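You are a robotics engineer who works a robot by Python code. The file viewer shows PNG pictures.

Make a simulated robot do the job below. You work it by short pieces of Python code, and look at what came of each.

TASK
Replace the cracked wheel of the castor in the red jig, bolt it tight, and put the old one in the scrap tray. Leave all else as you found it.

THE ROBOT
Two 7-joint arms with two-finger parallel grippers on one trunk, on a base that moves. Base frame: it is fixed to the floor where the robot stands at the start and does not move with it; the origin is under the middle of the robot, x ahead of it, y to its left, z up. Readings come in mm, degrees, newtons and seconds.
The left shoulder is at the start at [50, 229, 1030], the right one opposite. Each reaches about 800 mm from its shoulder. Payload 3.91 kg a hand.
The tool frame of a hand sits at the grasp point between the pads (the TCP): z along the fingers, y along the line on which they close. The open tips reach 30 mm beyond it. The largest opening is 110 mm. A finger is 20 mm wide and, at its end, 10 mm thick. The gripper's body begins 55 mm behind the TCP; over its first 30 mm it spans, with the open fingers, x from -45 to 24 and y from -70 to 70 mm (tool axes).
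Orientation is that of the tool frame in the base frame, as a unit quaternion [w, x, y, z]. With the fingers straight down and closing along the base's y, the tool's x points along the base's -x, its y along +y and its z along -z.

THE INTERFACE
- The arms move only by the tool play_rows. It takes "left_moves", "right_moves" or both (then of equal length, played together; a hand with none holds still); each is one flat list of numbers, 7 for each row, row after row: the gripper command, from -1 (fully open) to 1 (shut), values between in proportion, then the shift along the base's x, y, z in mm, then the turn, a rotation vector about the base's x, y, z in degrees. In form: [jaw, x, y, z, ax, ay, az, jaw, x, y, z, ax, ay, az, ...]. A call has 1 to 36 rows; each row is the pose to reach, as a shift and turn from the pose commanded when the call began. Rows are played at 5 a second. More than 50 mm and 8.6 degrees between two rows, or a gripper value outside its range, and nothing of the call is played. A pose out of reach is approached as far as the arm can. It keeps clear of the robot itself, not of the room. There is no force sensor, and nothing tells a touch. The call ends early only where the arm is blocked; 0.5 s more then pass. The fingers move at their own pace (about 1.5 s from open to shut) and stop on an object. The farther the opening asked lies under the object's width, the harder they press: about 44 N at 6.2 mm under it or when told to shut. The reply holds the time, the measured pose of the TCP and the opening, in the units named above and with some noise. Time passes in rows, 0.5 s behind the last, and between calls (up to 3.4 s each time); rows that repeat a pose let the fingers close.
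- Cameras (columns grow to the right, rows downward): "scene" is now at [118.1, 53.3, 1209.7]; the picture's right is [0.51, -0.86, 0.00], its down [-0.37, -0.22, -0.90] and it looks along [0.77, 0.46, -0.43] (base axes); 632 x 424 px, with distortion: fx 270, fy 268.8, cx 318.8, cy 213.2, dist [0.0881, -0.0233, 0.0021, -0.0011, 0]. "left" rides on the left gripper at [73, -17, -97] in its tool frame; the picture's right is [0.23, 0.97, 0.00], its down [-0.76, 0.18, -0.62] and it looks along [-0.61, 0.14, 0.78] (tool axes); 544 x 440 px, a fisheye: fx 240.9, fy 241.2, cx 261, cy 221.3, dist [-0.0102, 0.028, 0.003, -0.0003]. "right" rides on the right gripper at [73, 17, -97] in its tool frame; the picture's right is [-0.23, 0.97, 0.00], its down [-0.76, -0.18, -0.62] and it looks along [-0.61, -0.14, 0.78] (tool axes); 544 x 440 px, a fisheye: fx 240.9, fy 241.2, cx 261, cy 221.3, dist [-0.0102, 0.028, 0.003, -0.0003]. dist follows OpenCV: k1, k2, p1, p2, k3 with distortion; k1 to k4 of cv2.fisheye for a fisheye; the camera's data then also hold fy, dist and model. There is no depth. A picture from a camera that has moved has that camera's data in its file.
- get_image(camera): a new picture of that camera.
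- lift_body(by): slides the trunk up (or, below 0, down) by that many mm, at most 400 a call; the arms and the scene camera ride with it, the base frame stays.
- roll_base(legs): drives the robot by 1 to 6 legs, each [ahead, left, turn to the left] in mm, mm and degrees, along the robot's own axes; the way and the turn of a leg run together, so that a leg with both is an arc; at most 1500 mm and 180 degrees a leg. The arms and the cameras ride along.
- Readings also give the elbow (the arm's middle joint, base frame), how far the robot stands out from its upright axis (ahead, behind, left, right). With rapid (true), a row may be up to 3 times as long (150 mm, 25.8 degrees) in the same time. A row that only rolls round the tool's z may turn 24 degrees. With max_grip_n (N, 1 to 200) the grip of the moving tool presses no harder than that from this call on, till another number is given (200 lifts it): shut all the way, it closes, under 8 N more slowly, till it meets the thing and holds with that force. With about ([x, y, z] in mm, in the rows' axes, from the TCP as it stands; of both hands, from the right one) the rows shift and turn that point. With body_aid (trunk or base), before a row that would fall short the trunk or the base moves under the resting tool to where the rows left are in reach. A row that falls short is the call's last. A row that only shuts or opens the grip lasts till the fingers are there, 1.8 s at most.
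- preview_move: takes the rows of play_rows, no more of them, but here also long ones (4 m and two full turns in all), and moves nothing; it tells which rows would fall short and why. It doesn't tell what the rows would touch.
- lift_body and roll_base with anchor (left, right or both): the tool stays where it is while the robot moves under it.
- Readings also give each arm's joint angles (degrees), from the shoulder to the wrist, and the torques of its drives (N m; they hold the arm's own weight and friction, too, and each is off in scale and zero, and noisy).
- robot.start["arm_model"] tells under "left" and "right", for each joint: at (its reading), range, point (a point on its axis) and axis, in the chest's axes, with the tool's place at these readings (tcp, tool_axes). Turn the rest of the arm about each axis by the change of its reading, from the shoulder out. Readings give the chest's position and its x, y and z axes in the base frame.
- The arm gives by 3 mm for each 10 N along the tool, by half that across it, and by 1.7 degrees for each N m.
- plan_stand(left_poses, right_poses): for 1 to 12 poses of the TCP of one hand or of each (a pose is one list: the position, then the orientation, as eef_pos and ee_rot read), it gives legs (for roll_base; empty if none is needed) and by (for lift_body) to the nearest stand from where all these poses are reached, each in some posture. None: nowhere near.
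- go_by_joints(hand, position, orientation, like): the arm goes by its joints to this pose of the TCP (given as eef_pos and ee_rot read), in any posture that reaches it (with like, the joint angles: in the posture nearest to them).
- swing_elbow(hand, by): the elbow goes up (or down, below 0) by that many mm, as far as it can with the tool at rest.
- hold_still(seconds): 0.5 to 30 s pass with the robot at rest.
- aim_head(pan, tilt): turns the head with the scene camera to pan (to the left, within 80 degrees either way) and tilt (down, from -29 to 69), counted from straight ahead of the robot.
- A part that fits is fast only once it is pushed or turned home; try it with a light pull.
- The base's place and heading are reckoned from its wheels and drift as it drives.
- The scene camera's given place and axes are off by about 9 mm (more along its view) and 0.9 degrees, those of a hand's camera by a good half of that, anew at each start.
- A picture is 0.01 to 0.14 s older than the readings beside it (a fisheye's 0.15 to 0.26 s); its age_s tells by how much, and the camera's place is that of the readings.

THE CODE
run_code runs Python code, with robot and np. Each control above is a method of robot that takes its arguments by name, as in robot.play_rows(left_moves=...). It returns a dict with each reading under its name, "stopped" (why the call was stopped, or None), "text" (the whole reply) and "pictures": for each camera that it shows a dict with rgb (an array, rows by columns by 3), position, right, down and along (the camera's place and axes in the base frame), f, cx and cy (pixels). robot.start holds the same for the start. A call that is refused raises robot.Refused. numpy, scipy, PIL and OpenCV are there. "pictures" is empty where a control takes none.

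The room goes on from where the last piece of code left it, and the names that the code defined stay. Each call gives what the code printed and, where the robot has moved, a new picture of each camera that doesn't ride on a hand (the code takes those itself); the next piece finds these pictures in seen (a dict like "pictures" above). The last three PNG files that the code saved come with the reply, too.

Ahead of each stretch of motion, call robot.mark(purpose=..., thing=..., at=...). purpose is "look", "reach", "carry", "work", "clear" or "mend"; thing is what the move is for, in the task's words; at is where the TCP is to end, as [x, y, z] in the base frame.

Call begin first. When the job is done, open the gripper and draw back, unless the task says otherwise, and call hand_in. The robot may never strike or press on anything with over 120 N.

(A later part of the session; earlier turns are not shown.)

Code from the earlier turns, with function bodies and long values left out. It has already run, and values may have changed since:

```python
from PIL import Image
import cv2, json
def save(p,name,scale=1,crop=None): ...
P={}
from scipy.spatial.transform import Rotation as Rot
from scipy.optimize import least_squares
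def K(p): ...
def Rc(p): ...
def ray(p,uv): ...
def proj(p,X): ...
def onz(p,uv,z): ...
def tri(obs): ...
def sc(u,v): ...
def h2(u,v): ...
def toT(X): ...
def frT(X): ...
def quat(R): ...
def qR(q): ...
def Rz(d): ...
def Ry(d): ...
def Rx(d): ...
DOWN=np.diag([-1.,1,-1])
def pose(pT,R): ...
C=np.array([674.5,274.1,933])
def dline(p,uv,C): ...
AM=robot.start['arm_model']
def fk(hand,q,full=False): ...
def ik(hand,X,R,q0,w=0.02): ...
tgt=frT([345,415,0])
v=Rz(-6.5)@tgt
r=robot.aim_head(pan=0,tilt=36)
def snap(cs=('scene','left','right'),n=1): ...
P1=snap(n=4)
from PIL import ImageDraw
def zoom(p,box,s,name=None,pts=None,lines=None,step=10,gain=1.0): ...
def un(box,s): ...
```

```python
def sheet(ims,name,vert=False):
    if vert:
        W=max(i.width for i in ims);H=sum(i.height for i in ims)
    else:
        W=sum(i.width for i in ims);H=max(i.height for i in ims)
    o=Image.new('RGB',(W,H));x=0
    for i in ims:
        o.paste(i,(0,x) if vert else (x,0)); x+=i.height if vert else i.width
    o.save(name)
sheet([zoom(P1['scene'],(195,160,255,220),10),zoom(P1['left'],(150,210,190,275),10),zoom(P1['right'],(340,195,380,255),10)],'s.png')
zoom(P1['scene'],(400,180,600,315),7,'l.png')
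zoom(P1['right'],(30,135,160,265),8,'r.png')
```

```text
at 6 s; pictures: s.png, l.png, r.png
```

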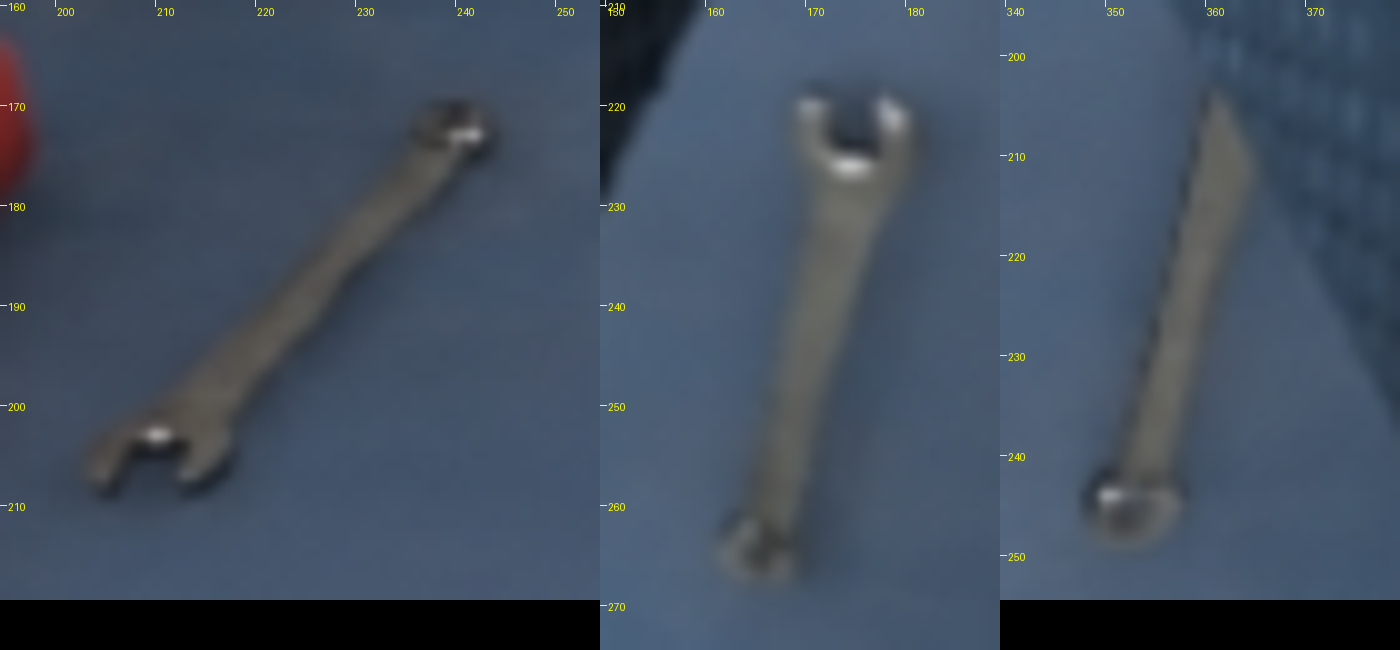

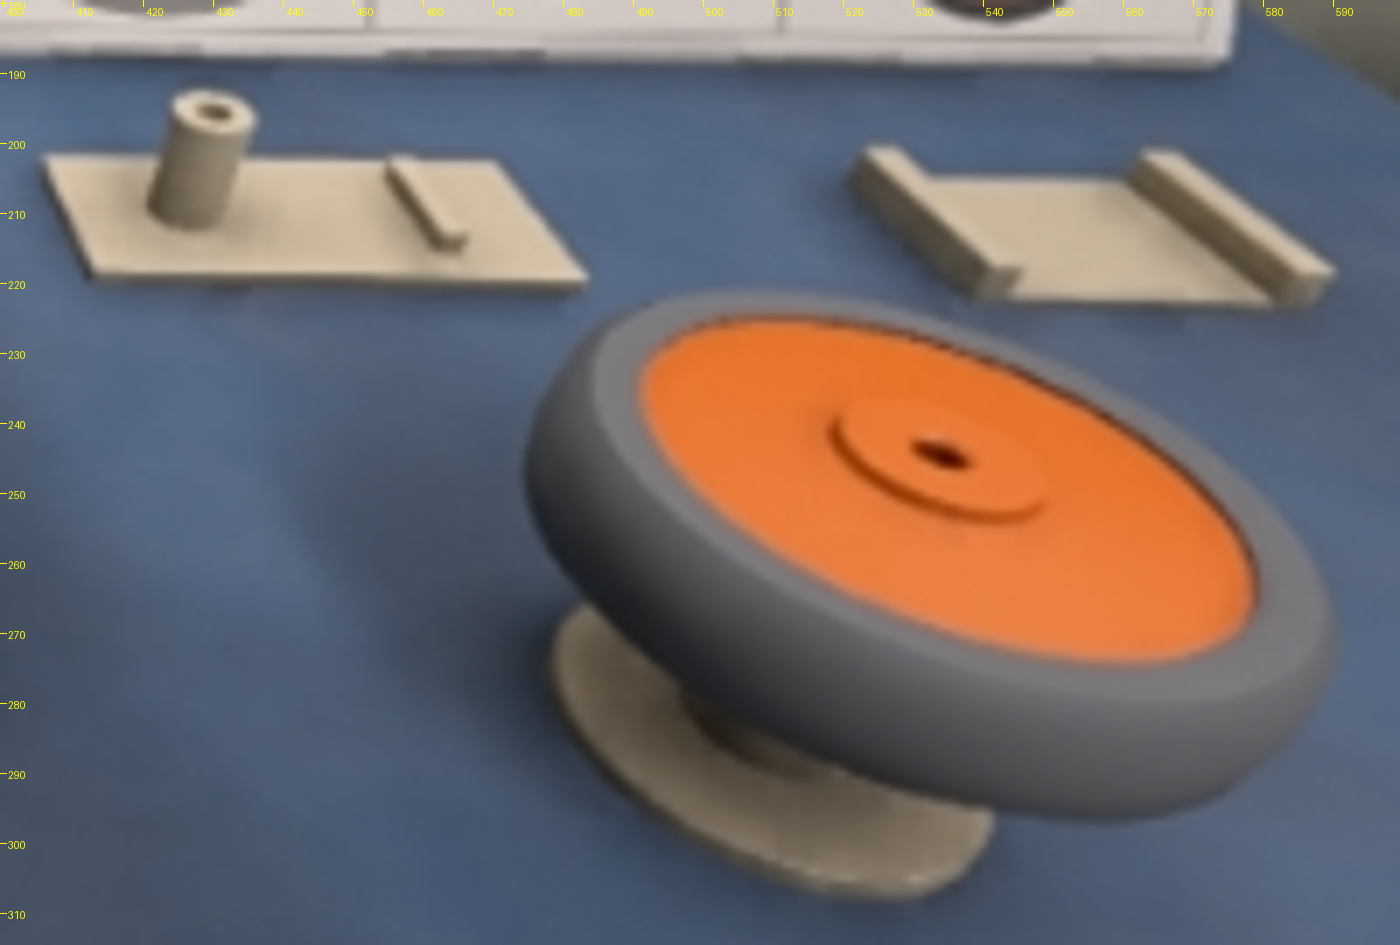

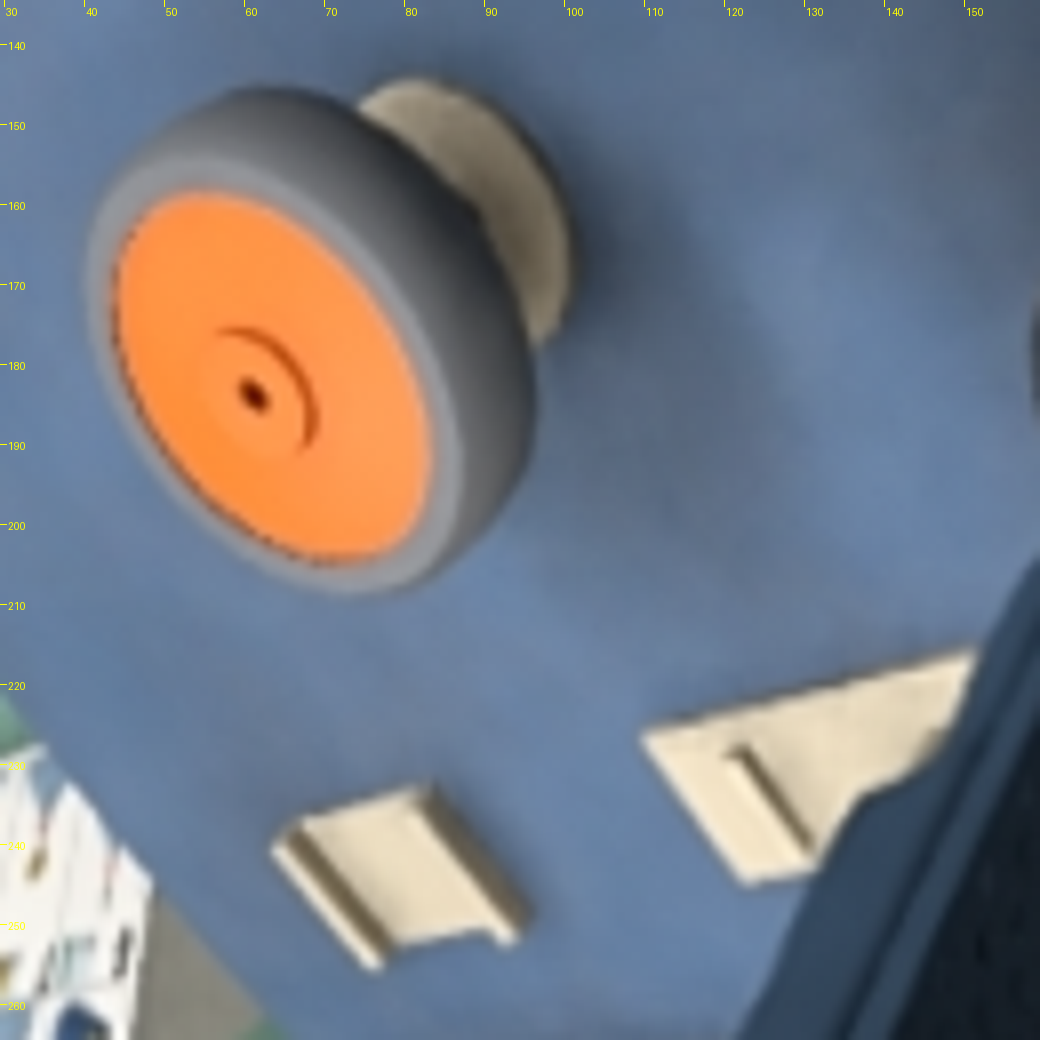

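```python
def state():
    r=robot.get_image(camera='scene'); return r
S=state(); print(S.keys()); print(S['text'])
CAMT={'left':dict(position=np.array([73,-17,-97.])),'right':dict(position=np.array([73,17,-97.]))}
for h in ['left','right']:
    R0=qR(robot.start[h+'_ee_rot']); X0=np.array(robot.start[h+'_eef_pos'])
    R1=qR(r[h+'_ee_rot']); X1=np.array(r[h+'_eef_pos'])
    print(h,R0.T@(P[h]['position']-X0),R1.T@(P1[h]['position']-X1))
    with np.printoptions(precision=4): print(Rc(P[h])@R0, Rc(P1[h])@R1)
def finger_lines(X,R,w):
    Ls=[]
    for s in (-1,1):
        y0=s*w/2;y1=s*(w/2+10)
        Ls.append([[10,y0,-40],[10,y0,30],[-10,y0,30],[-10,y0,-40]])
        Ls.append([[10,y0,30],[10,y1,30],[10,y1,5]])
    out=[]
    for L in Ls:
        L=np.array(L,float); D=np.concatenate([np.linspace(L[i],L[i+1],8) for i in range(len(L)-1)])
        out.append(D@R.T+X)
    return out
ims=[]
for h,boxes in [('left',[(100,150,190,290),(330,190,420,330)]),('right',[(110,190,200,330),(340,150,430,290)])]:
    L=[proj(P1[h],l) for l in finger_lines(np.array(r[h+'_eef_pos']),qR(r[h+'_ee_rot']),110)]
    sheet([zoom(P1[h],b,7,lines=L,gain=1.6) for b in boxes],h[0]+'.png')
L=[proj(P1['scene'],l) for l in finger_lines(np.array(r['right_eef_pos']),qR(r['right_ee_rot']),110)]
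zoom(P1['scene'],(140,0,340,125),7,'s.png',lines=L,gain=1.5)
```

```text
dict_keys(['stopped', 'text', 'taken', 'pictures'])
taken
left [ 73.7 -15.9 -95.9] [ 74.  -15.5 -97.6]
[[ 0.2291  0.9734  0.0004]
 [-0.7609  0.1793 -0.6236]
 [-0.6071  0.1425  0.7818]] [[ 0.2255  0.9742  0.002 ]
 [-0.7613  0.1775 -0.6236]
 [-0.6079  0.1391  0.7818]]
right [ 73.4  15.6 -97.8] [ 71.8  18.7 -97.3]
[[-0.2276  0.9738  0.0012]
 [-0.7629 -0.1775 -0.6217]
 [-0.6051 -0.1424  0.7833]] [[-0.2271  0.9739  0.0004]
 [-0.762  -0.1774 -0.6228]
 [-0.6064 -0.1417  0.7824]]
at 6 s; pictures: l.png, r.png, s.png
```

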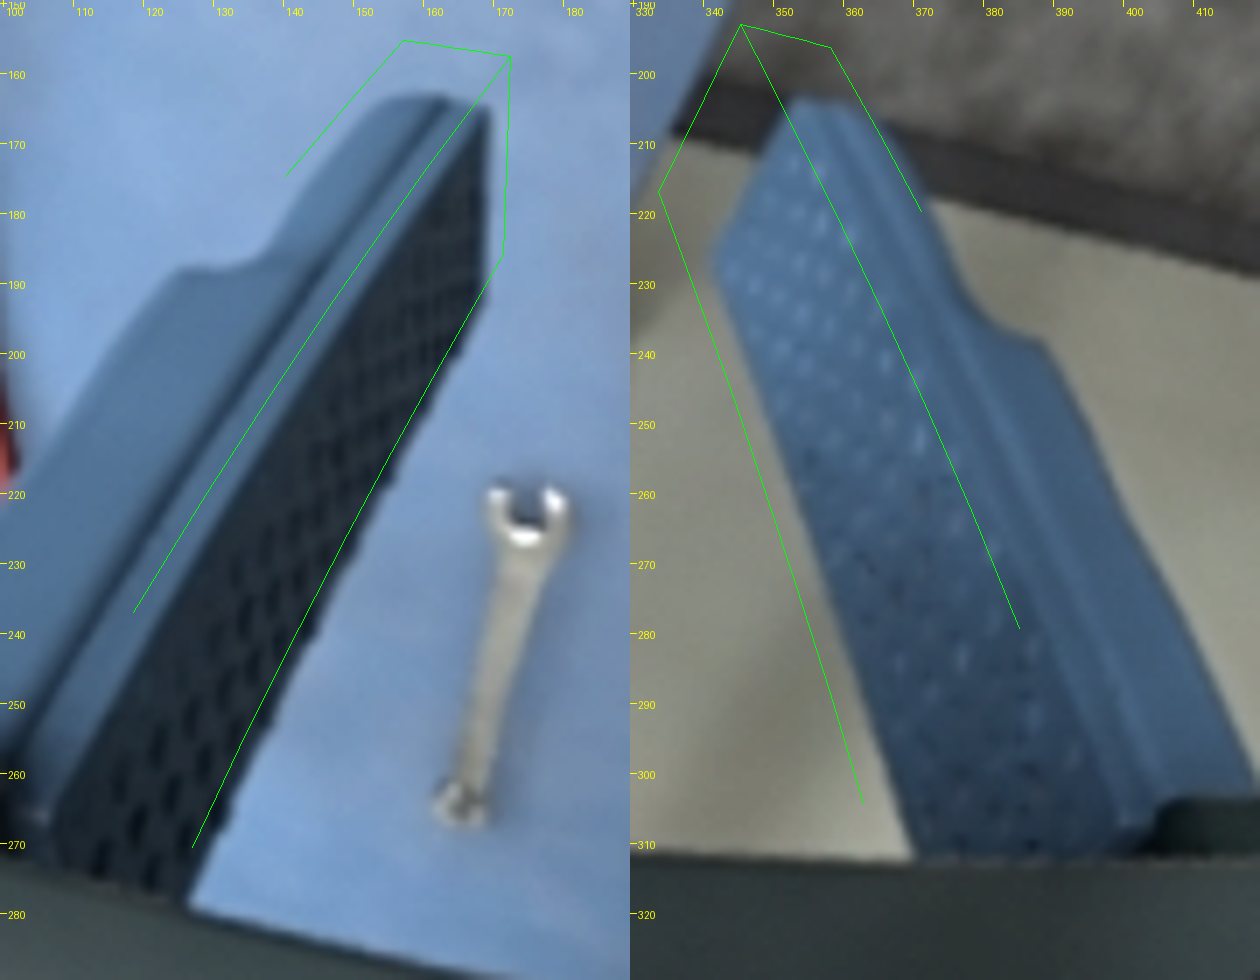

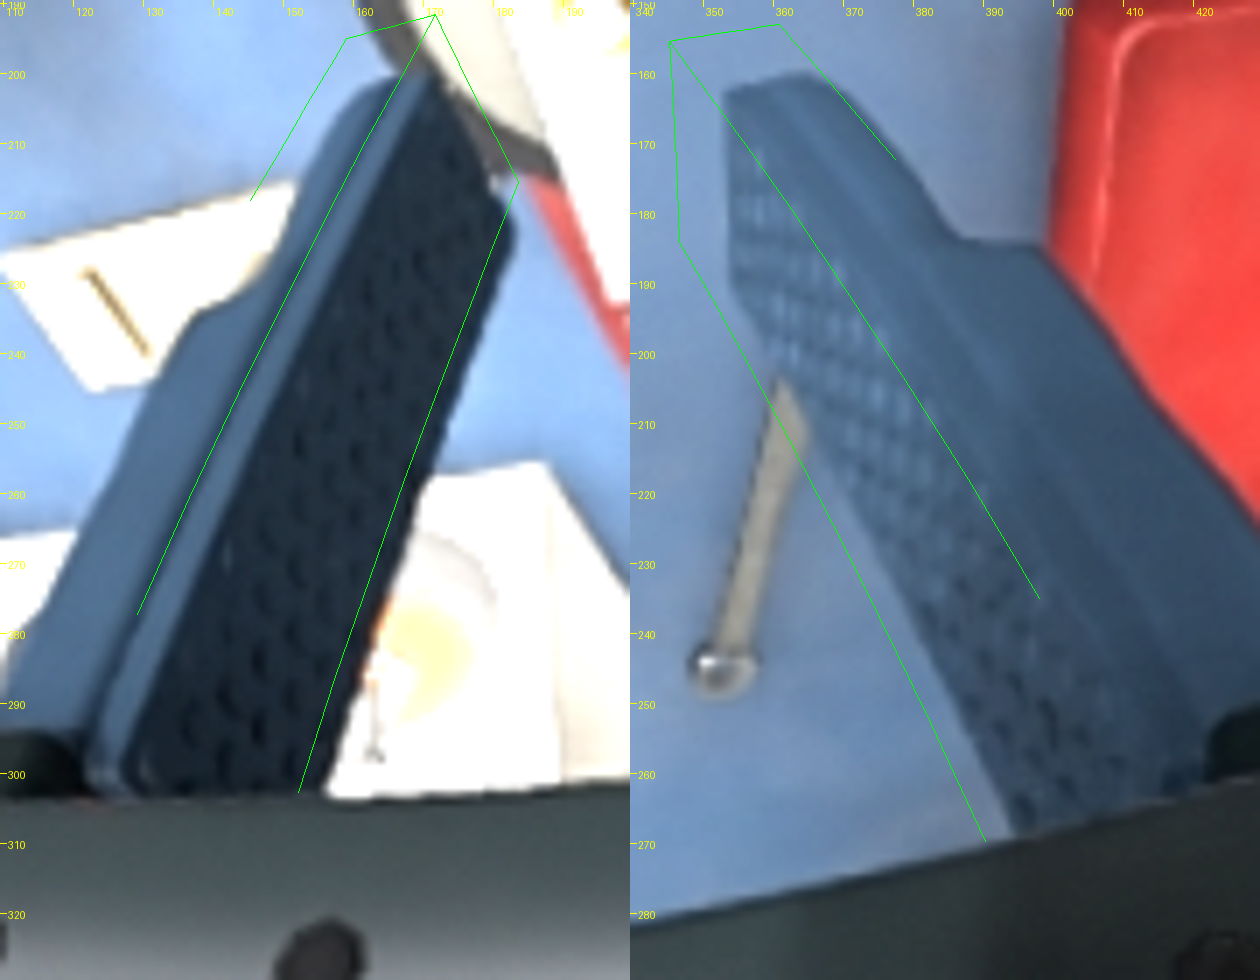

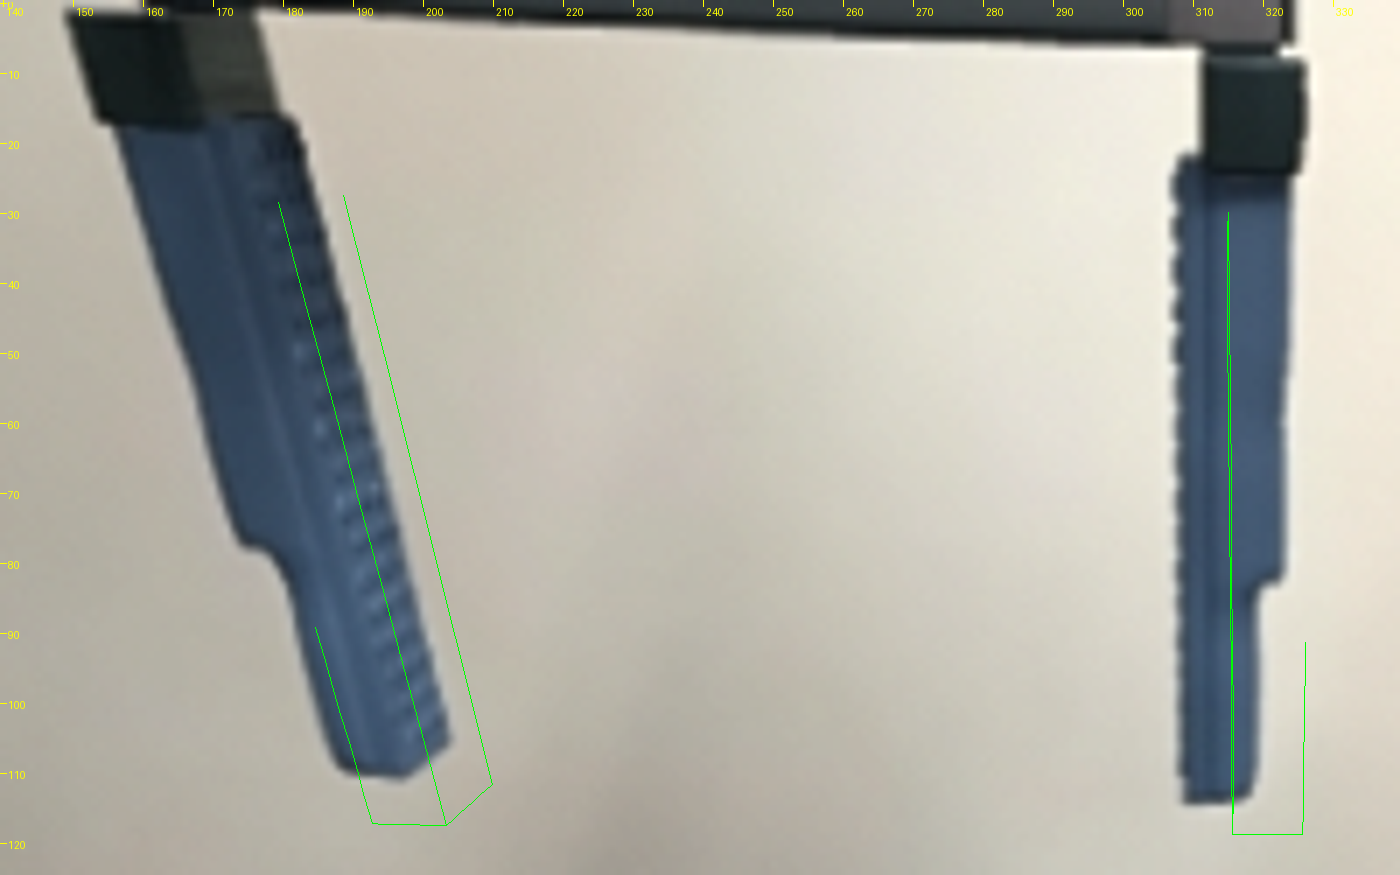

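```python
for c in ['left','right','scene']:
    A=[];Im=[]
    for i in range(8):
        p=robot.get_image(camera=c)['pictures'][c]; A.append(np.r_[p['position'],p['along']*1000,p['right']*1000]); Im.append(np.asarray(p['rgb'],float))
    print(c,np.mean(A,0),np.std(A,0),np.std(Im,0).mean())
print(robot.preview_move(left_moves=[-1,0,0,0,0,0,0]))
```

```text
left [ 399.4  856.  1250.9  563.1  269.1 -781.3 -431.3  902.2   -0.1] [0. 0. 0. 0. 0. 0. 0. 0. 0.] 2.8262359218430855
right [ 545.6  625.9 1235.3  622.7   -6.9 -782.4   10.6  999.9   -0.4] [0. 0. 0. 0. 0. 0. 0. 0. 0.] 2.8758435401633693
scene [ 354.6  504.5 1191.   789.2  175.9 -588.4  217.5 -976.1    0. ] [0. 0. 0. 0. 0. 0. 0. 0. 0.] 0.691139150248227
{'stopped': None, 'text': 'every row is in reach', 'every row is in reach': '', 'pictures': {}}
at 6 s; pictures: scene
```

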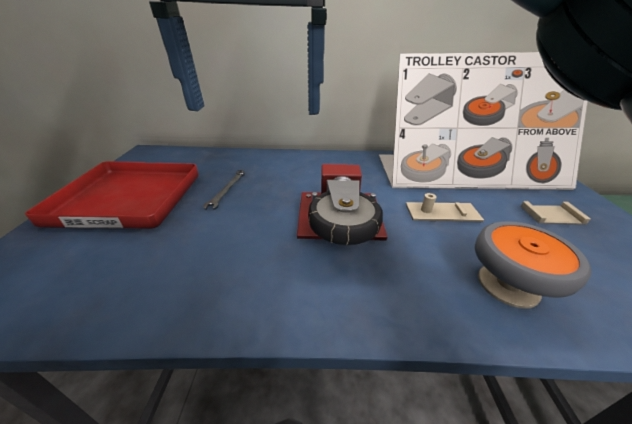

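```python
P1=snap(n=8)
zoom(P1['scene'],(15,135,215,240),7,'s.png')
zoom(P1['left'],(195,100,385,300),6,'l.png')
zoom(P1['right'],(390,125,505,245),8,'r.png')
```

```text
at 6 s; pictures: s.png, l.png, r.png
```

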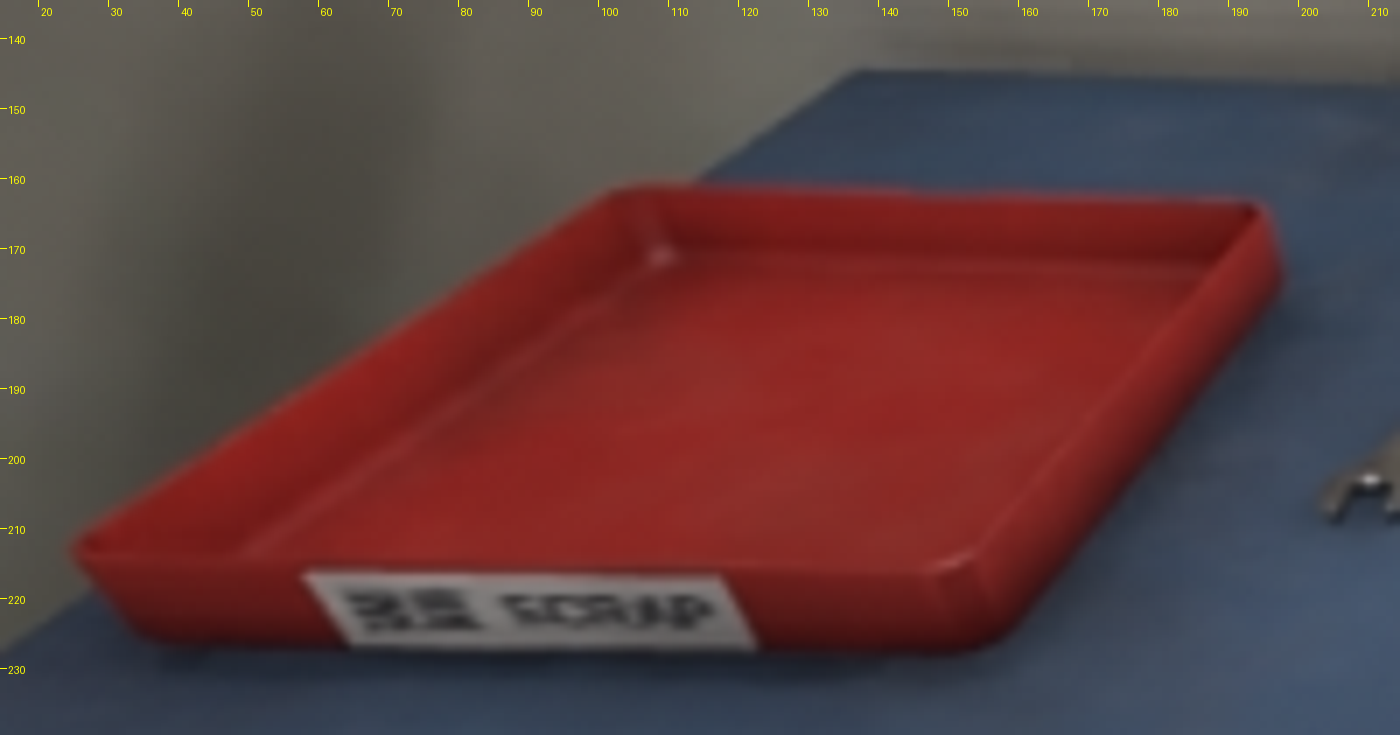

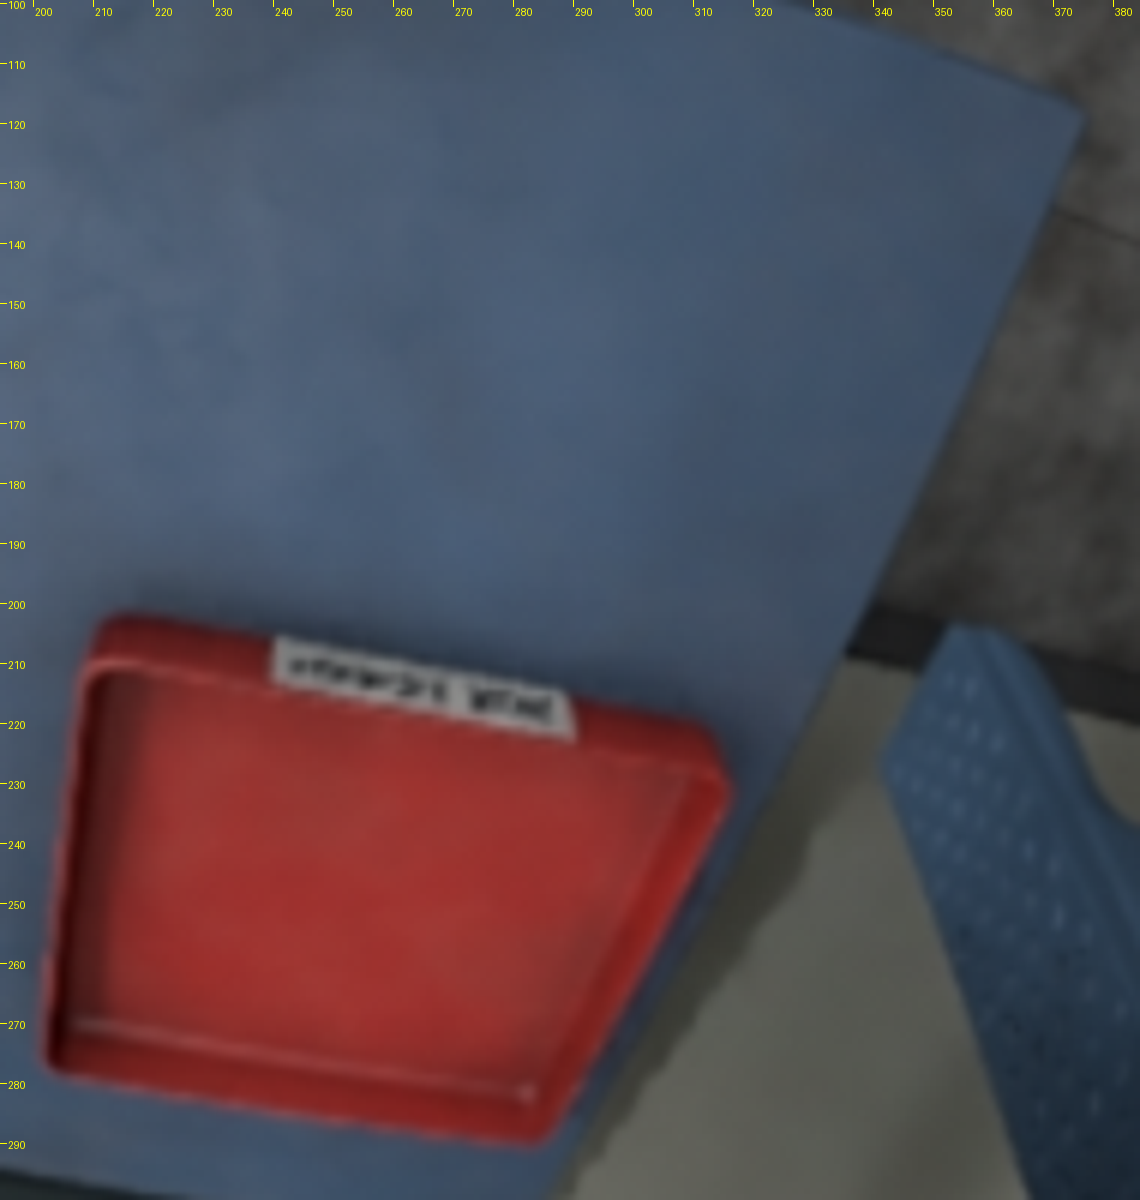

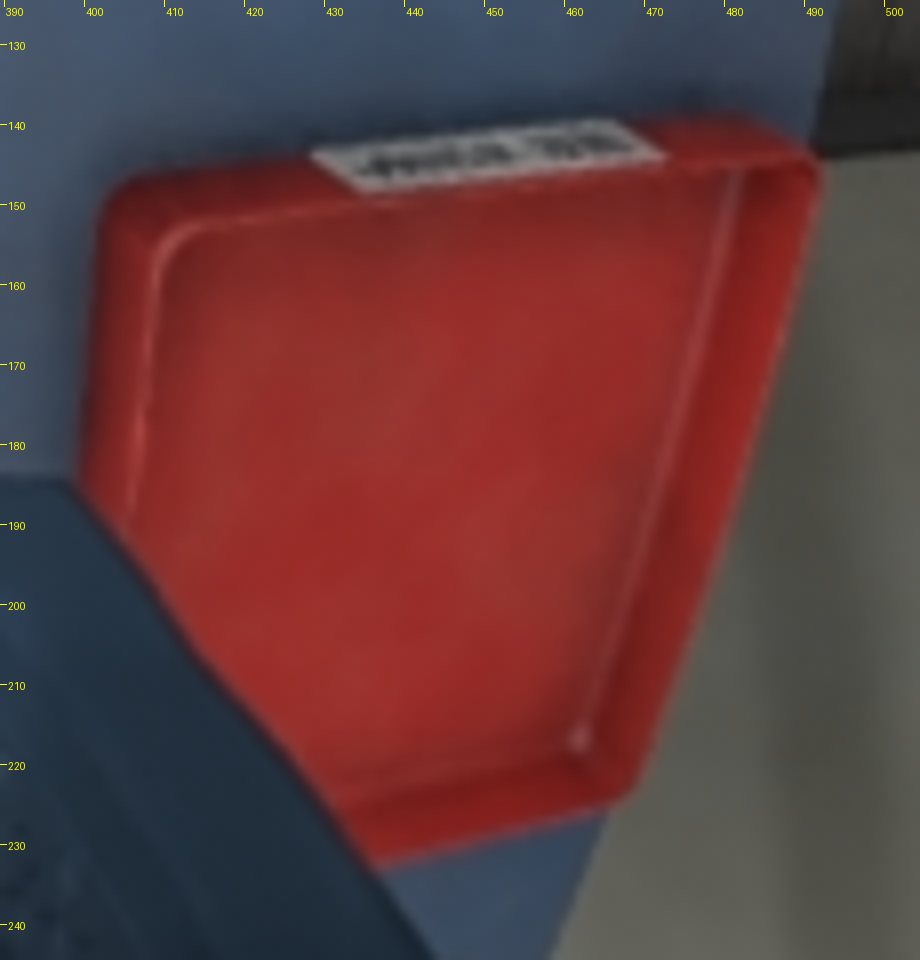

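```python
VIEWS={'s0':(P['scene'],'scene',0),'l0':(P['left'],'left',0),'r0':(P['right'],'right',0),
       's1':(P1['scene'],'scene',1),'l1':(P1['left'],'left',1),'r1':(P1['right'],'right',1)}
OBS=[]
def add(view,box,s,d,sig=0.5,off=0):
    u=un(box,s)
    for k,v in d.items(): OBS.append((view,k,np.array(u(v[0]-off,v[1])),sig))
add('s1',(285,150),10,dict(forkBL=(418,299),forkBR=(745,303),pinL=(297,437),pinR=(883,449),bolt=(614,502),washer=(611,525),scrL=(236,453),plFL=(120,857),plFR=(1025,872),plBL=(165,422),cA=(322,615),cB=(497,738),cC=(634,760),cD=(872,697),cE=(355,487)))
add('r1',(150,130),8,dict(forkBL=(660,774),forkBR=(380,828),pinL=(722,590),bolt=(362,503),washer=(371,487),scrL=(925,757),plFL=(857,245),plBL=(1003,793),cA=(603,340),cB=(387,213),cC=(281,226),cD=(137,370),cE=(636,524)))
add('l1',(0,135),9,dict(forkBL=(510,722),forkBR=(335,675),pinL=(568,592),bolt=(305,436),washer=(320,423),scrL=(863,772),plFL=(835,325),cA=(490,373),cB=(356,216),cC=(292,196),cD=(203,253),cE=(516,528),tube=(129,570)))
add('s1',(400,180),7,dict(tube=(213,112),nw=(941,455),hFR=(588,275),hBR=(497,162),rFR=(1335,268),rBR=(1175,152),rBL=(866,148)))
add('r1',(30,135),8,dict(nw=(253,396),hFR=(640,738),hBR=(745,885),rFR=(271,848),rBR=(373,970),rBL=(517,940)))
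add('s1',(195,160),10,dict(jawL=(100,478),jawR=(188,480),throat=(158,437),ring=(452,122)),0.7)
add('l1',(150,210),10,dict(jawR=(815,97),jawL=(885,97),throat=(850,160),ring=(758,548)),0.7,600)
add('r1',(340,195),10,dict(ring=(130,508)),0.7)
add('s1',(15,135),7,dict(labTL=(302,571),labTR=(720,577),labBL=(350,646),labBR=(760,649),tBL=(858,69)))
add('l1',(195,100),6,dict(labTL=(577,742),labTR=(272,680),labBL=(568,697),labBR=(275,636),tFL=(1088,115)))
add('r1',(390,125),8,dict(labTL=(669,156),labTR=(360,194),labBL=(612,121),labBR=(310,153)))
add('s0',(215,160),10,dict(bolt=(668,195),washer=(668,207),pinR=(888,220),pinL=(580,183),plFL=(466,415),plFR=(950,492),cB=(527,272),cC=(588,288),ring=(405,152),forkBR=(860,150)),0.8)
add('r0',(430,180),8,dict(bolt=(506,438),washer=(495,430),pinR=(316,563),pinL=(565,434),plFR=(122,362),cD=(385,382),ring=(657,490),forkBR=(378,612),forkBL=(513,553)),0.8)
add('s0',(335,105),8,dict(nw=(195,807),tube=(117,706)),0.6)
add('l0',(130,220),6,dict(nw=(348,381),plFR=(795,377),plFL=(1167,372)),0.6)
add('l0',(0,0),2,dict(tFL=(981,440),tFR=(137,434)),1.2)
add('r0',(0,0),2,dict(tFR=(440,472)),1.2)
# tool-fixed features
TOBS=[]
def addt(cam,box,s,lst,off=0,sig=0.7):
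    u=un(box,s)
    for key,v in lst: TOBS.append((cam,key,np.array(u(v[0]-off,v[1])),sig))
addt('left',(100,150),7,[(('tip',1,-55),(489,105)),(('tip',-1,-55),(487,298))])
addt('left',(330,190),7,[(('tip',1,55),(793,98)),(('tip',-1,55),(712,262))],630)
addt('right',(110,190),7,[(('tip',1,-55),(433,72)),(('tip',-1,-55),(516,235))])
addt('right',(340,150),7,[(('tip',1,55),(724,91)),(('tip',-1,55),(729,293))],630)
addt('left',(0,0),2,[(('scr',1,-1),(196,606)),(('scr',0,-1),(361,648)),(('scr',0,1),(748,677)),(('scr',1,1),(846,671))],sig=1)
addt('right',(0,0),2,[(('scr',1,-1),(210,653)),(('scr',0,-1),(311,657)),(('scr',0,1),(694,621)),(('scr',1,1),(851,581))],sig=1)
def ortho(R):
    u,s,vt=np.linalg.svd(R); return u@vt
NOM={}
for h,s in (('left',1),('right',-1)):
    Rn=ortho(np.array([[0.2282*s,0.9736,0],[-0.7616,0.1785*s,-0.623],[-0.6066,0.1422*s,0.7822]]))
    NOM[h]=dict(P[h],position=np.array([73.3,-17*s,-97.]),right=Rn[0],down=Rn[1],along=Rn[2])
def toolpose(p,h):
    R=Rc(p).T@Rc(NOM[h]); return p['position']-R@NOM[h]['position'],R
def corr(p,c):
    R=Rc(p); pos=p['position']+R.T@c[:3]; R2=Rot.from_rotvec(np.radians(c[3:6])).as_matrix()@R
    return dict(p,position=pos,right=R2[0],down=R2[1],along=R2[2])
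def rigid(p,g):
    R=Rz(g[2]); return dict(p,position=R@p['position']+[g[0],g[1],0],right=R@p['right'],down=R@p['down'],along=R@p['along'])
# world obs of finger tips: (view, hand view giving tool pose, hand, key, uv)
WT=[('s1','r1','right',('tip',1,55),np.array(un((140,0),7)(405,779))),('s1','r1','right',('tip',-1,55),np.array(un((140,0),7)(452,742))),('s1','r1','right',('tip',1,-55),np.array(un((140,0),7)(1183,803)))]
FIX=[]
def BA(zt=(30,2.5),verbose=True):
    global CC,PT,GEO,CV
    names=sorted({o[1] for o in OBS}); names=[n for n in names if sum(o[1]==n for o in OBS)>=2]
    X0=[tri([(VIEWS[o[0]][0],o[2]) for o in OBS if o[1]==n])[0] for n in names]
    vs=list(VIEWS); cams=['scene','left','right']; ng=max(v[2] for v in VIEWS.values())+1
    x0=np.r_[np.zeros(18),np.zeros(3*ng),[zt[0],10,24,30,55,-65],np.zeros(6*len(vs)),np.ravel(X0)]
    a=18+3*ng;b=a+6;c=b+6*len(vs)
    def unpack(x):
        cc={k:x[6*i:6*i+6] for i,k in enumerate(cams)}; g=x[18:a].reshape(-1,3); geo=x[a:b]; vn=x[b:c].reshape(-1,6)
        cv={v:rigid(corr(VIEWS[v][0],cc[VIEWS[v][1]]+vn[i]),g[VIEWS[v][2]]) for i,v in enumerate(vs)}
        return cc,g,geo,vn,cv,dict(zip(names,x[c:].reshape(-1,3)))
    def tp(key,geo):
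        if key[0]=='tip': return np.array([key[1]*geo[1],key[2],geo[0]])
        return np.array([geo[2],key[2]*geo[3+key[1]],geo[5]])
    byv={v:[o for o in OBS if o[0]==v and o[1] in names] for v in vs}
    def f(x,rep=False):
        cc,g,geo,vn,cv,pt=unpack(x); r=[]
        for v in vs:
            if not byv[v]: continue
            e=proj(cv[v],np.array([pt[o[1]] for o in byv[v]]))-np.array([o[2] for o in byv[v]])
            r.append((e/np.array([o[3] for o in byv[v]])[:,None]).ravel())
            if rep: print(v,'rms %.2f'%np.sqrt((e**2).mean()),[(o[1],ee) for o,ee in zip(byv[v],e) if np.abs(ee).max()>2*o[3]])
        for h in ('left','right'):
            T=[o for o in TOBS if o[0]==h]
            e=proj(corr(NOM[h],cc[h]),np.array([tp(o[1],geo) for o in T]))-np.array([o[2] for o in T]); r.append((e/np.array([o[3] for o in T])[:,None]).ravel())
            if rep: print(h,e.ravel())
        for v,hv,h,key,uv in WT:
            X,R=toolpose(VIEWS[hv][0],h); e=proj(cv[v],X+R@tp(key,geo))-uv; r.append(e/1.2)
            if rep: print('wt',e)
        r.append(cc['scene']/[5,5,8,.6,.6,.6]); r+= [cc[h]/[3,3,4,.35,.35,.35] for h in ('left','right')]
        for i in range(ng): r.append(g[i]/([.01,.01,.001] if i==1 else [10,10,.6]))
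        r.append([(geo[0]-zt[0])/zt[1],(geo[1]-10)/.4]); r.append((vn/[.5,.5,.5,.08,.08,.08]).ravel())
        for n,ax,val,sg in FIX: r.append([(pt[n][ax]-val)/sg])
        return np.concatenate(r)
    s=least_squares(f,x0,loss='soft_l1',f_scale=2,max_nfev=15,x_scale='jac')
    CC,g,GEO,vn,CV,PT=unpack(s.x)
    cov=np.linalg.inv(s.jac.T@s.jac); sd=np.sqrt(np.diag(cov))
    if verbose:
        f(s.x,True)
        with np.printoptions(precision=2): print(CC,g,GEO,sd[a:b])
    return dict(zip(names,sd[c:].reshape(-1,3)))
HD=np.radians(12.6);RT=Rz(12.6)
sd=BA()
for n in PT: print(n,toT(PT[n]),sd[n])
```

```text
s0 rms 0.32 []
l0 rms 0.40 []
r0 rms 0.46 []
s1 rms 0.17 []
l1 rms 0.22 []
r1 rms 0.21 []
left [ 0.3 -0.2 -0.4  0.9  0.5 -0.1 -0.7 -0.2 -0.3 -0.2  0.1 -0.2  0.4  0.2
  0.  -0.2]
right [ 0.  -0.1  0.3  0.  -0.5  0.  -0.5 -0.7  0.5  0.2  0.   0.1 -0.1 -0.1
 -0.   0.1]
wt [ 0.1 -0.4]
wt [-0.  -0.4]
wt [-0.9 -0.7]
{'scene': array([ 8.2 , -1.83, -9.02,  0.64,  0.05,  0.87]), 'left': array([-1.91, -3.7 ,  4.47,  0.26, -0.39,  0.42]), 'right': array([-0.42, -1.28,  2.16,  0.11, -0.15, -0.08])} [[-2.34  0.92 -0.3 ]
 [ 0.    0.    0.  ]] [ 24.71   9.56  22.81  24.86  45.32 -68.08] [2.24 0.17 0.81 0.39 0.69 2.25]
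bolt [815.2 363.2 953.7] [1.7 1.  2.8]
cA [802.9 410.3 938.5] [1.6 0.9 2.9]
cB [768.9 383.2 941.1] [1.5 0.9 2.8]
cC [766.6 363.  939.4] [1.5 1.  2.8]
cD [786.2 323.6 936.5] [1.7 1.2 2.9]
cE [841.  405.  938.3] [1.9 1.  3. ]
forkBL [890.6 394.1 948. ] [2.1 1.  3. ]
forkBR [890.7 333.7 947.6] [2.3 1.2 3. ]
hBR [957.7  71.3 855.2] [5.1 3.8 4.7]
hFR [894.9  74.4 858.4] [4.2 3.7 4.5]
jawL [914.7 646.6 861.2] [3.  1.7 3.7]
jawR [919.7 630.5 858.5] [3.1 1.7 3.7]
labBL [849.9 871.3 861. ] [2.1 2.3 3.3]
labBR [849.9 771.  860.5] [1.9 1.6 3.1]
labTL [850.7 871.6 884. ] [2.1 2.3 3.2]
labTR [850.6 771.4 883.5] [1.9 1.6 3. ]
nw [734.9 113.3 938.3] [1.9 2.5 2.9]
pinL [858.3 415.5 937.4] [1.9 0.9 2.9]
pinR [860.4 310.7 935.9] [3.2 1.5 3.3]
plBL [981.6 448.4 863.2] [4.5 1.4 4.6]
plFL [829.3 447.7 861.6] [1.9 0.9 3.2]
plFR [830.2 279.3 860.7] [3.  1.6 3.6]
rBL [955.9 -34.1 863.5] [5.7 5.1 4.9]
rBR [ 959.9 -126.9  860.7] [6.3 6.5 5.2]
rFR [ 897.  -123.1  864. ] [5.4 6.3 4.9]
ring [1075.8  612.2  860.2] [4.  2.  3.9]
scrL [963.8 431.8 866. ] [3.1 1.1 3.6]
tFL [616.  964.5 846.7] [1.5 4.1 7. ]
tFR [ 619.3 -232.9  849.7] [ 9.2  7.4 10. ]
throat [932.  639.8 861.6] [3.2 1.7 3.8]
tube [925.3 178.4 893.6] [3.4 2.3 3.5]
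washer [815.2 363.5 949. ] [1.7 1.  2.9]
at 6 s; pictures: none, as the robot has not moved
```

```python
def circ(C,r,n=72):
    a=np.linspace(0,2*np.pi,n); return np.array(C)+np.c_[r*np.cos(a),r*np.sin(a),0*a]
def edgepts(p,C,r,fn,w=3,n=60,ang=None):
    # subpixel edge along radial direction of projected circle
    img=fn(np.asarray(p['rgb'],float)).astype(np.float32)
    U=proj(p,circ(C,r,n+1)[:-1]); c=U.mean(0); out=[]
    T=np.roll(U,-1,0)-np.roll(U,1,0); N=np.c_[T[:,1],-T[:,0]]; N/=np.linalg.norm(N,axis=1)[:,None]
    N*=np.sign(((U-c)*N).sum(1))[:,None]
    from scipy.ndimage import map_coordinates
    s=np.linspace(-w,w,41)
    for u,nn in zip(U,N):
        q=u+np.outer(s,nn); v=map_coordinates(img,[q[:,1],q[:,0]],order=3,mode='nearest'); g=-np.gradient(v,s); i=g.argmax()
        out.append(np.r_[q[i],g[i]])
    return np.array(out)
orange=lambda a:a[...,0]-a[...,2]
C=PT['nw'].copy()
def fitcirc(views,C,r,fn,w=3,z=None,thr=0.4):
    for it in range(2):
        E={v:edgepts(CV[v],C,r,fn,w) for v in views}
        E={v:e[e[:,2]>thr*np.percentile(e[:,2],80),:2] for v,e in E.items()}
        def f(x):
            zz=x[2] if z is None else z
            return np.concatenate([np.linalg.norm(onz(CV[v],e,zz)[:,:2]-x[:2],axis=1)-x[3] for v,e in E.items()]+[[1e-3*(x[2]-C[2])]])
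        s=least_squares(f,np.r_[C,r],loss='soft_l1',f_scale=.5); C=s.x[:3].copy();r=s.x[3]
        if z is not None: C[2]=z
    return C,r,np.std(s.fun)
Cn,rn,e=fitcirc(['s1','r1','l0','s0'],C-[0,0,3],48,orange); print(toT(Cn),rn,e)
def wheel_lines(p,C,R=62.5,h=16,ch=5):
    pts=np.concatenate([circ(C+[0,0,h*s],R-ch*s*s) for s in np.linspace(-1,1,11)])
    U=proj(p,pts).astype(np.float32); H=cv2.convexHull(U)[:,0]
    return [np.r_[H,H[:1]],proj(p,circ(C+[0,0,h],R-ch))]
Cw=np.r_[Cn[:2],Cn[2]+1.5-16]
ped=np.r_[Cn[:2],855]
sheet([zoom(CV['s1'],(470,215,600,315),6,lines=wheel_lines(CV['s1'],Cw)+[proj(CV['s1'],circ(ped,40))]),zoom(CV['r1'],(30,135,110,215),8,lines=wheel_lines(CV['r1'],Cw)+[proj(CV['r1'],circ(ped,40))])],'s.png')
sheet([zoom(CV['s0'],(325,190,395,250),10,lines=wheel_lines(CV['s0'],Cw)+[proj(CV['s0'],circ(ped,40))]),zoom(CV['l0'],(155,235,225,300),10,lines=wheel_lines(CV['l0'],Cw)+[proj(CV['l0'],circ(ped,40))])],'l.png')
```

```text
[736.  113.1 933.1] 47.19952725259563 1.1670853264621048
at 6 s; pictures: s.png, l.png
```

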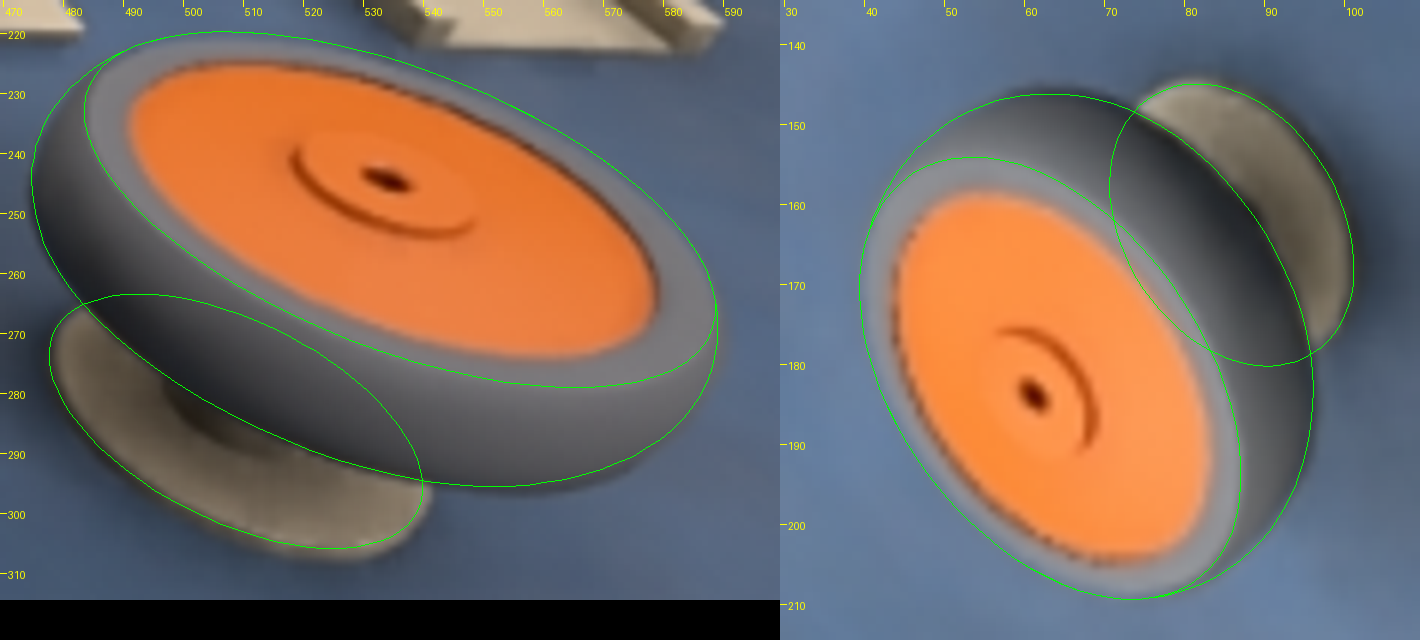

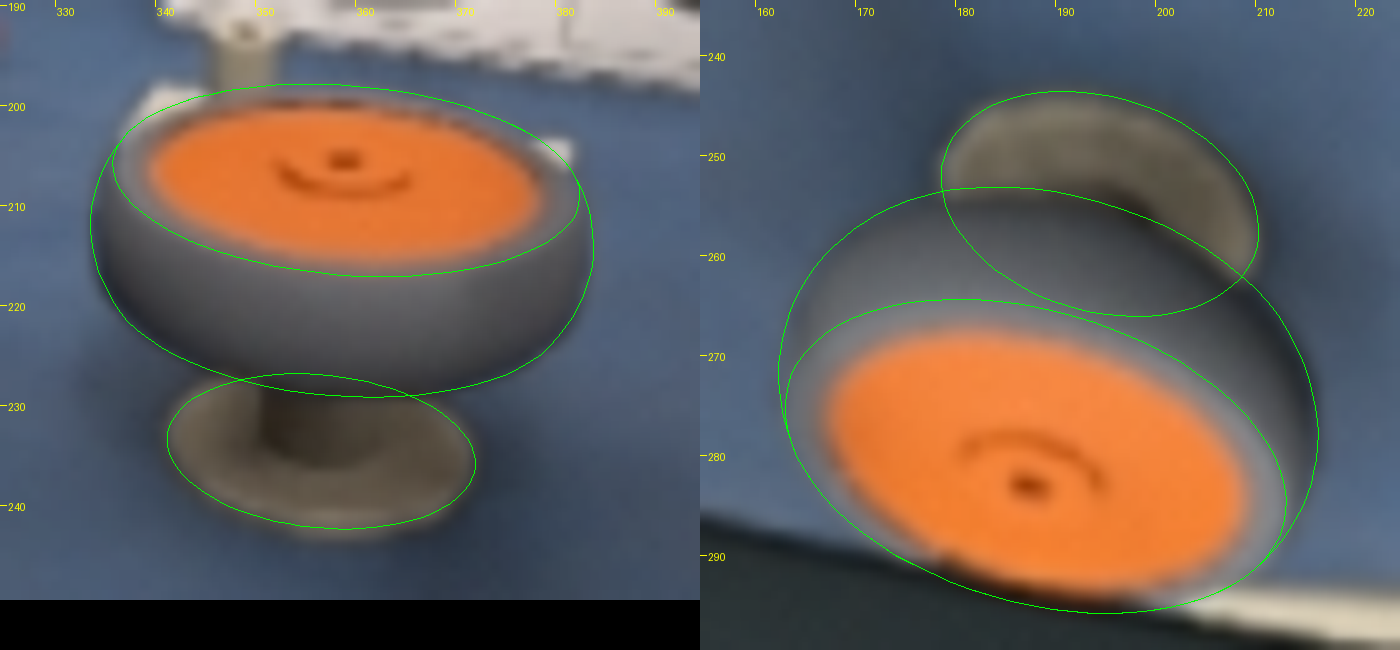

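```python
def HOR(head,tilt=0,cam=1):
    # tool z along heading (T frame), tilted down by tilt; fingers close vertically. cam=+1: camera (tool x) to the left of z
    z=np.array([1.,0,0]);x=np.array([0,cam,0.]);y=np.cross(z,x)
    return Rz(head)@Ry(tilt)@np.c_[x,y,z]
def DN(xhead): return Rz(xhead-180)@DOWN
def dirv(a): return np.array([np.cos(np.radians(a)),np.sin(np.radians(a)),0])
B=np.array([815.2,363.3,0])
def wp(C,head,z,back=55): return np.r_[C[:2],z]-back*dirv(head)
def chain(hand,chest,q,poses,show=True):
    for nm,X,R in poses:
        X0,R0=fk(hand,q); X1=np.array(X,float)-chest; rv=Rot.from_matrix(R@R0.T).as_rotvec(); n=int(max(np.linalg.norm(X1-X0)/80,np.degrees(np.linalg.norm(rv))/20,1))+1
        for s in np.linspace(0,1,n+1)[1:]:
            q,e=ik(hand,X0+s*(X1-X0),Rot.from_rotvec(s*rv).as_matrix()@R0,q,w=0.05)
        pts=fk(hand,q,True)[2]
        if show: print(nm,np.round(q),'err %.1f'%e,'elbow',np.round(pts[3]),'wrist',np.round(pts[5]))
    return q
NW=np.array([736,113.1,0])
for chest in ([395,416,1140],):
  for cam in (1,-1):
    print(chest,cam)
    chain('left',np.array(chest),np.array(r['left_joint angles']),[('span',[1010,625,880],DN(169)),('up',[1000,625,1000],DN(169)),('b1',B+95*dirv(80)+[0,0,977],DN(260)),('b2',B+95*dirv(170)+[0,0,977],DN(350)),('span',[1010,625,880],DN(169)),
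      ('mid',[850,600,1020],HOR(-30,45,cam)),('pre',wp(B,-50,921,130),HOR(-50,3,cam)),('old',wp(B,-50,921),HOR(-50,3,cam)),('out',wp(B,-50,921)-[100,0,0],HOR(-50,3,cam)),('m',[780,620,1000],HOR(-10,20,cam)),('tray',[920,800,920],HOR(20,45,cam)),('m',[780,620,1000],HOR(-10,20,cam)),('pre',wp(NW,-50,921,130),HOR(-50,3,cam)),('new',wp(NW,-50,921),HOR(-50,3,cam))])
chain('right',np.array([395,416,1140]),np.array(r['right_joint angles']),[('bolt',B+[0,0,977],DN(180)),('up',B+[0,0,1100],DN(180))])
```

```text
[395, 416, 1140] 1
span [ -65.  146.   40.   84.  -64.   47. -157.] err 81.2 elbow [296. 392.  98.] wrist [526. 260. -44.]
up [ -65.  146.   58.   76.  -66.   70. -157.] err 44.5 elbow [296. 388. 103.] wrist [552. 239.  53.]
b1 [-65. 146.  67. 112. -74.  64. -28.] err 60.6 elbow [296. 387. 106.] wrist [406. 117.  34.]
b2 [-65. 146.  73. 129. -77.  58.  80.] err 98.2 elbow [295. 387. 108.] wrist [317.  95.  36.]
span [-65. 146.  33.  78. -37.  43. 171.] err 100.7 elbow [296. 393.  96.] wrist [540. 310. -57.]
mid [ -31.  134.   23.  131. -124.   21.  161.] err 0.0 elbow [181. 445. 181.] wrist [339. 251.  14.]
pre [ -65.  112.   42.  143. -163.   10.  156.] err 123.3 elbow [172. 512.  40.] wrist [267. 252. -77.]
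old [ -65.  139.   51.  134. -163.   24.  171.] err 133.9 elbow [277. 419.  92.] wrist [313. 158. -52.]
out [ -65.  137.   51.  143. -163.   25.  171.] err 147.8 elbow [271. 428.  89.] wrist [266. 162. -51.]
m [ -65.  100.   50.  143. -163.   42.  171.] err 62.9 elbow [118. 532.  18.] wrist [270. 281. -52.]
tray [ -65.  113.   46.  110. -134.   51.  171.] err 16.2 elbow [176. 510.  43.] wrist [404. 351. -73.]
m [ -65.  100.   50.  143. -163.   42.  171.] err 62.9 elbow [118. 532.  18.] wrist [270. 281. -52.]
pre [ -65.  146.   63.  142. -157.   25.  171.] err 235.4 elbow [296. 388. 105.] wrist [254. 114. -14.]
new [ -65.  146.   64.  137. -155.   21.  171.] err 270.7 elbow [296. 387. 105.] wrist [283. 109.  -8.]
[395, 416, 1140] -1
span [ -65.  146.   40.   84.  -64.   47. -157.] err 81.2 elbow [296. 392.  98.] wrist [526. 260. -44.]
up [ -65.  146.   58.   76.  -66.   70. -157.] err 44.5 elbow [296. 388. 103.] wrist [552. 239.  53.]
b1 [-65. 146.  67. 112. -74.  64. -28.] err 60.6 elbow [296. 387. 106.] wrist [406. 117.  34.]
b2 [-65. 146.  73. 129. -77.  58.  80.] err 98.2 elbow [295. 387. 108.] wrist [317.  95.  36.]
span [-65. 146.  33.  78. -37.  43. 171.] err 100.7 elbow [296. 393.  96.] wrist [540. 310. -57.]
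mid [-31. 134.  23. 131.  56. -21. 161.] err 0.1 elbow [180. 445. 181.] wrist [339. 251.  14.]
pre [-65. 116.  40. 143.  -1. -15. 171.] err 117.6 elbow [190. 502.  48.] wrist [267. 242. -81.]
old [-65. 139.  51. 134.  16. -24. 171.] err 133.9 elbow [277. 420.  92.] wrist [313. 159. -52.]
out [-65. 135.  48. 143.  12. -23. 171.] err 147.2 elbow [264. 438.  85.] wrist [267. 173. -57.]
m [-65.  98.  48. 143.  13. -40. 171.] err 62.5 elbow [108. 534.  12.] wrist [266. 288. -60.]
tray [-65. 113.  46. 110.  46. -51. 171.] err 16.3 elbow [176. 510.  43.] wrist [404. 351. -73.]
m [-65.  98.  48. 143.  13. -40. 171.] err 62.5 elbow [108. 534.  12.] wrist [266. 288. -60.]
pre [-65. 146.  63. 142.  23. -25. 171.] err 235.4 elbow [296. 388. 105.] wrist [254. 114. -14.]
new [-65. 146.  64. 137.  25. -21. 171.] err 270.7 elbow [296. 387. 105.] wrist [283. 109.  -8.]
bolt [ 94.  25. -90. 103.  94. -91.  78.] err 0.0 elbow [ 339. -342.   22.] wrist [420. -53.  27.]
up [ 106.   23.  -82.   96.  106. -102.   76.] err 0.0 elbow [ 331. -332.   82.] wrist [420. -53. 150.]
at 6 s; pictures: none, as the robot has not moved
```

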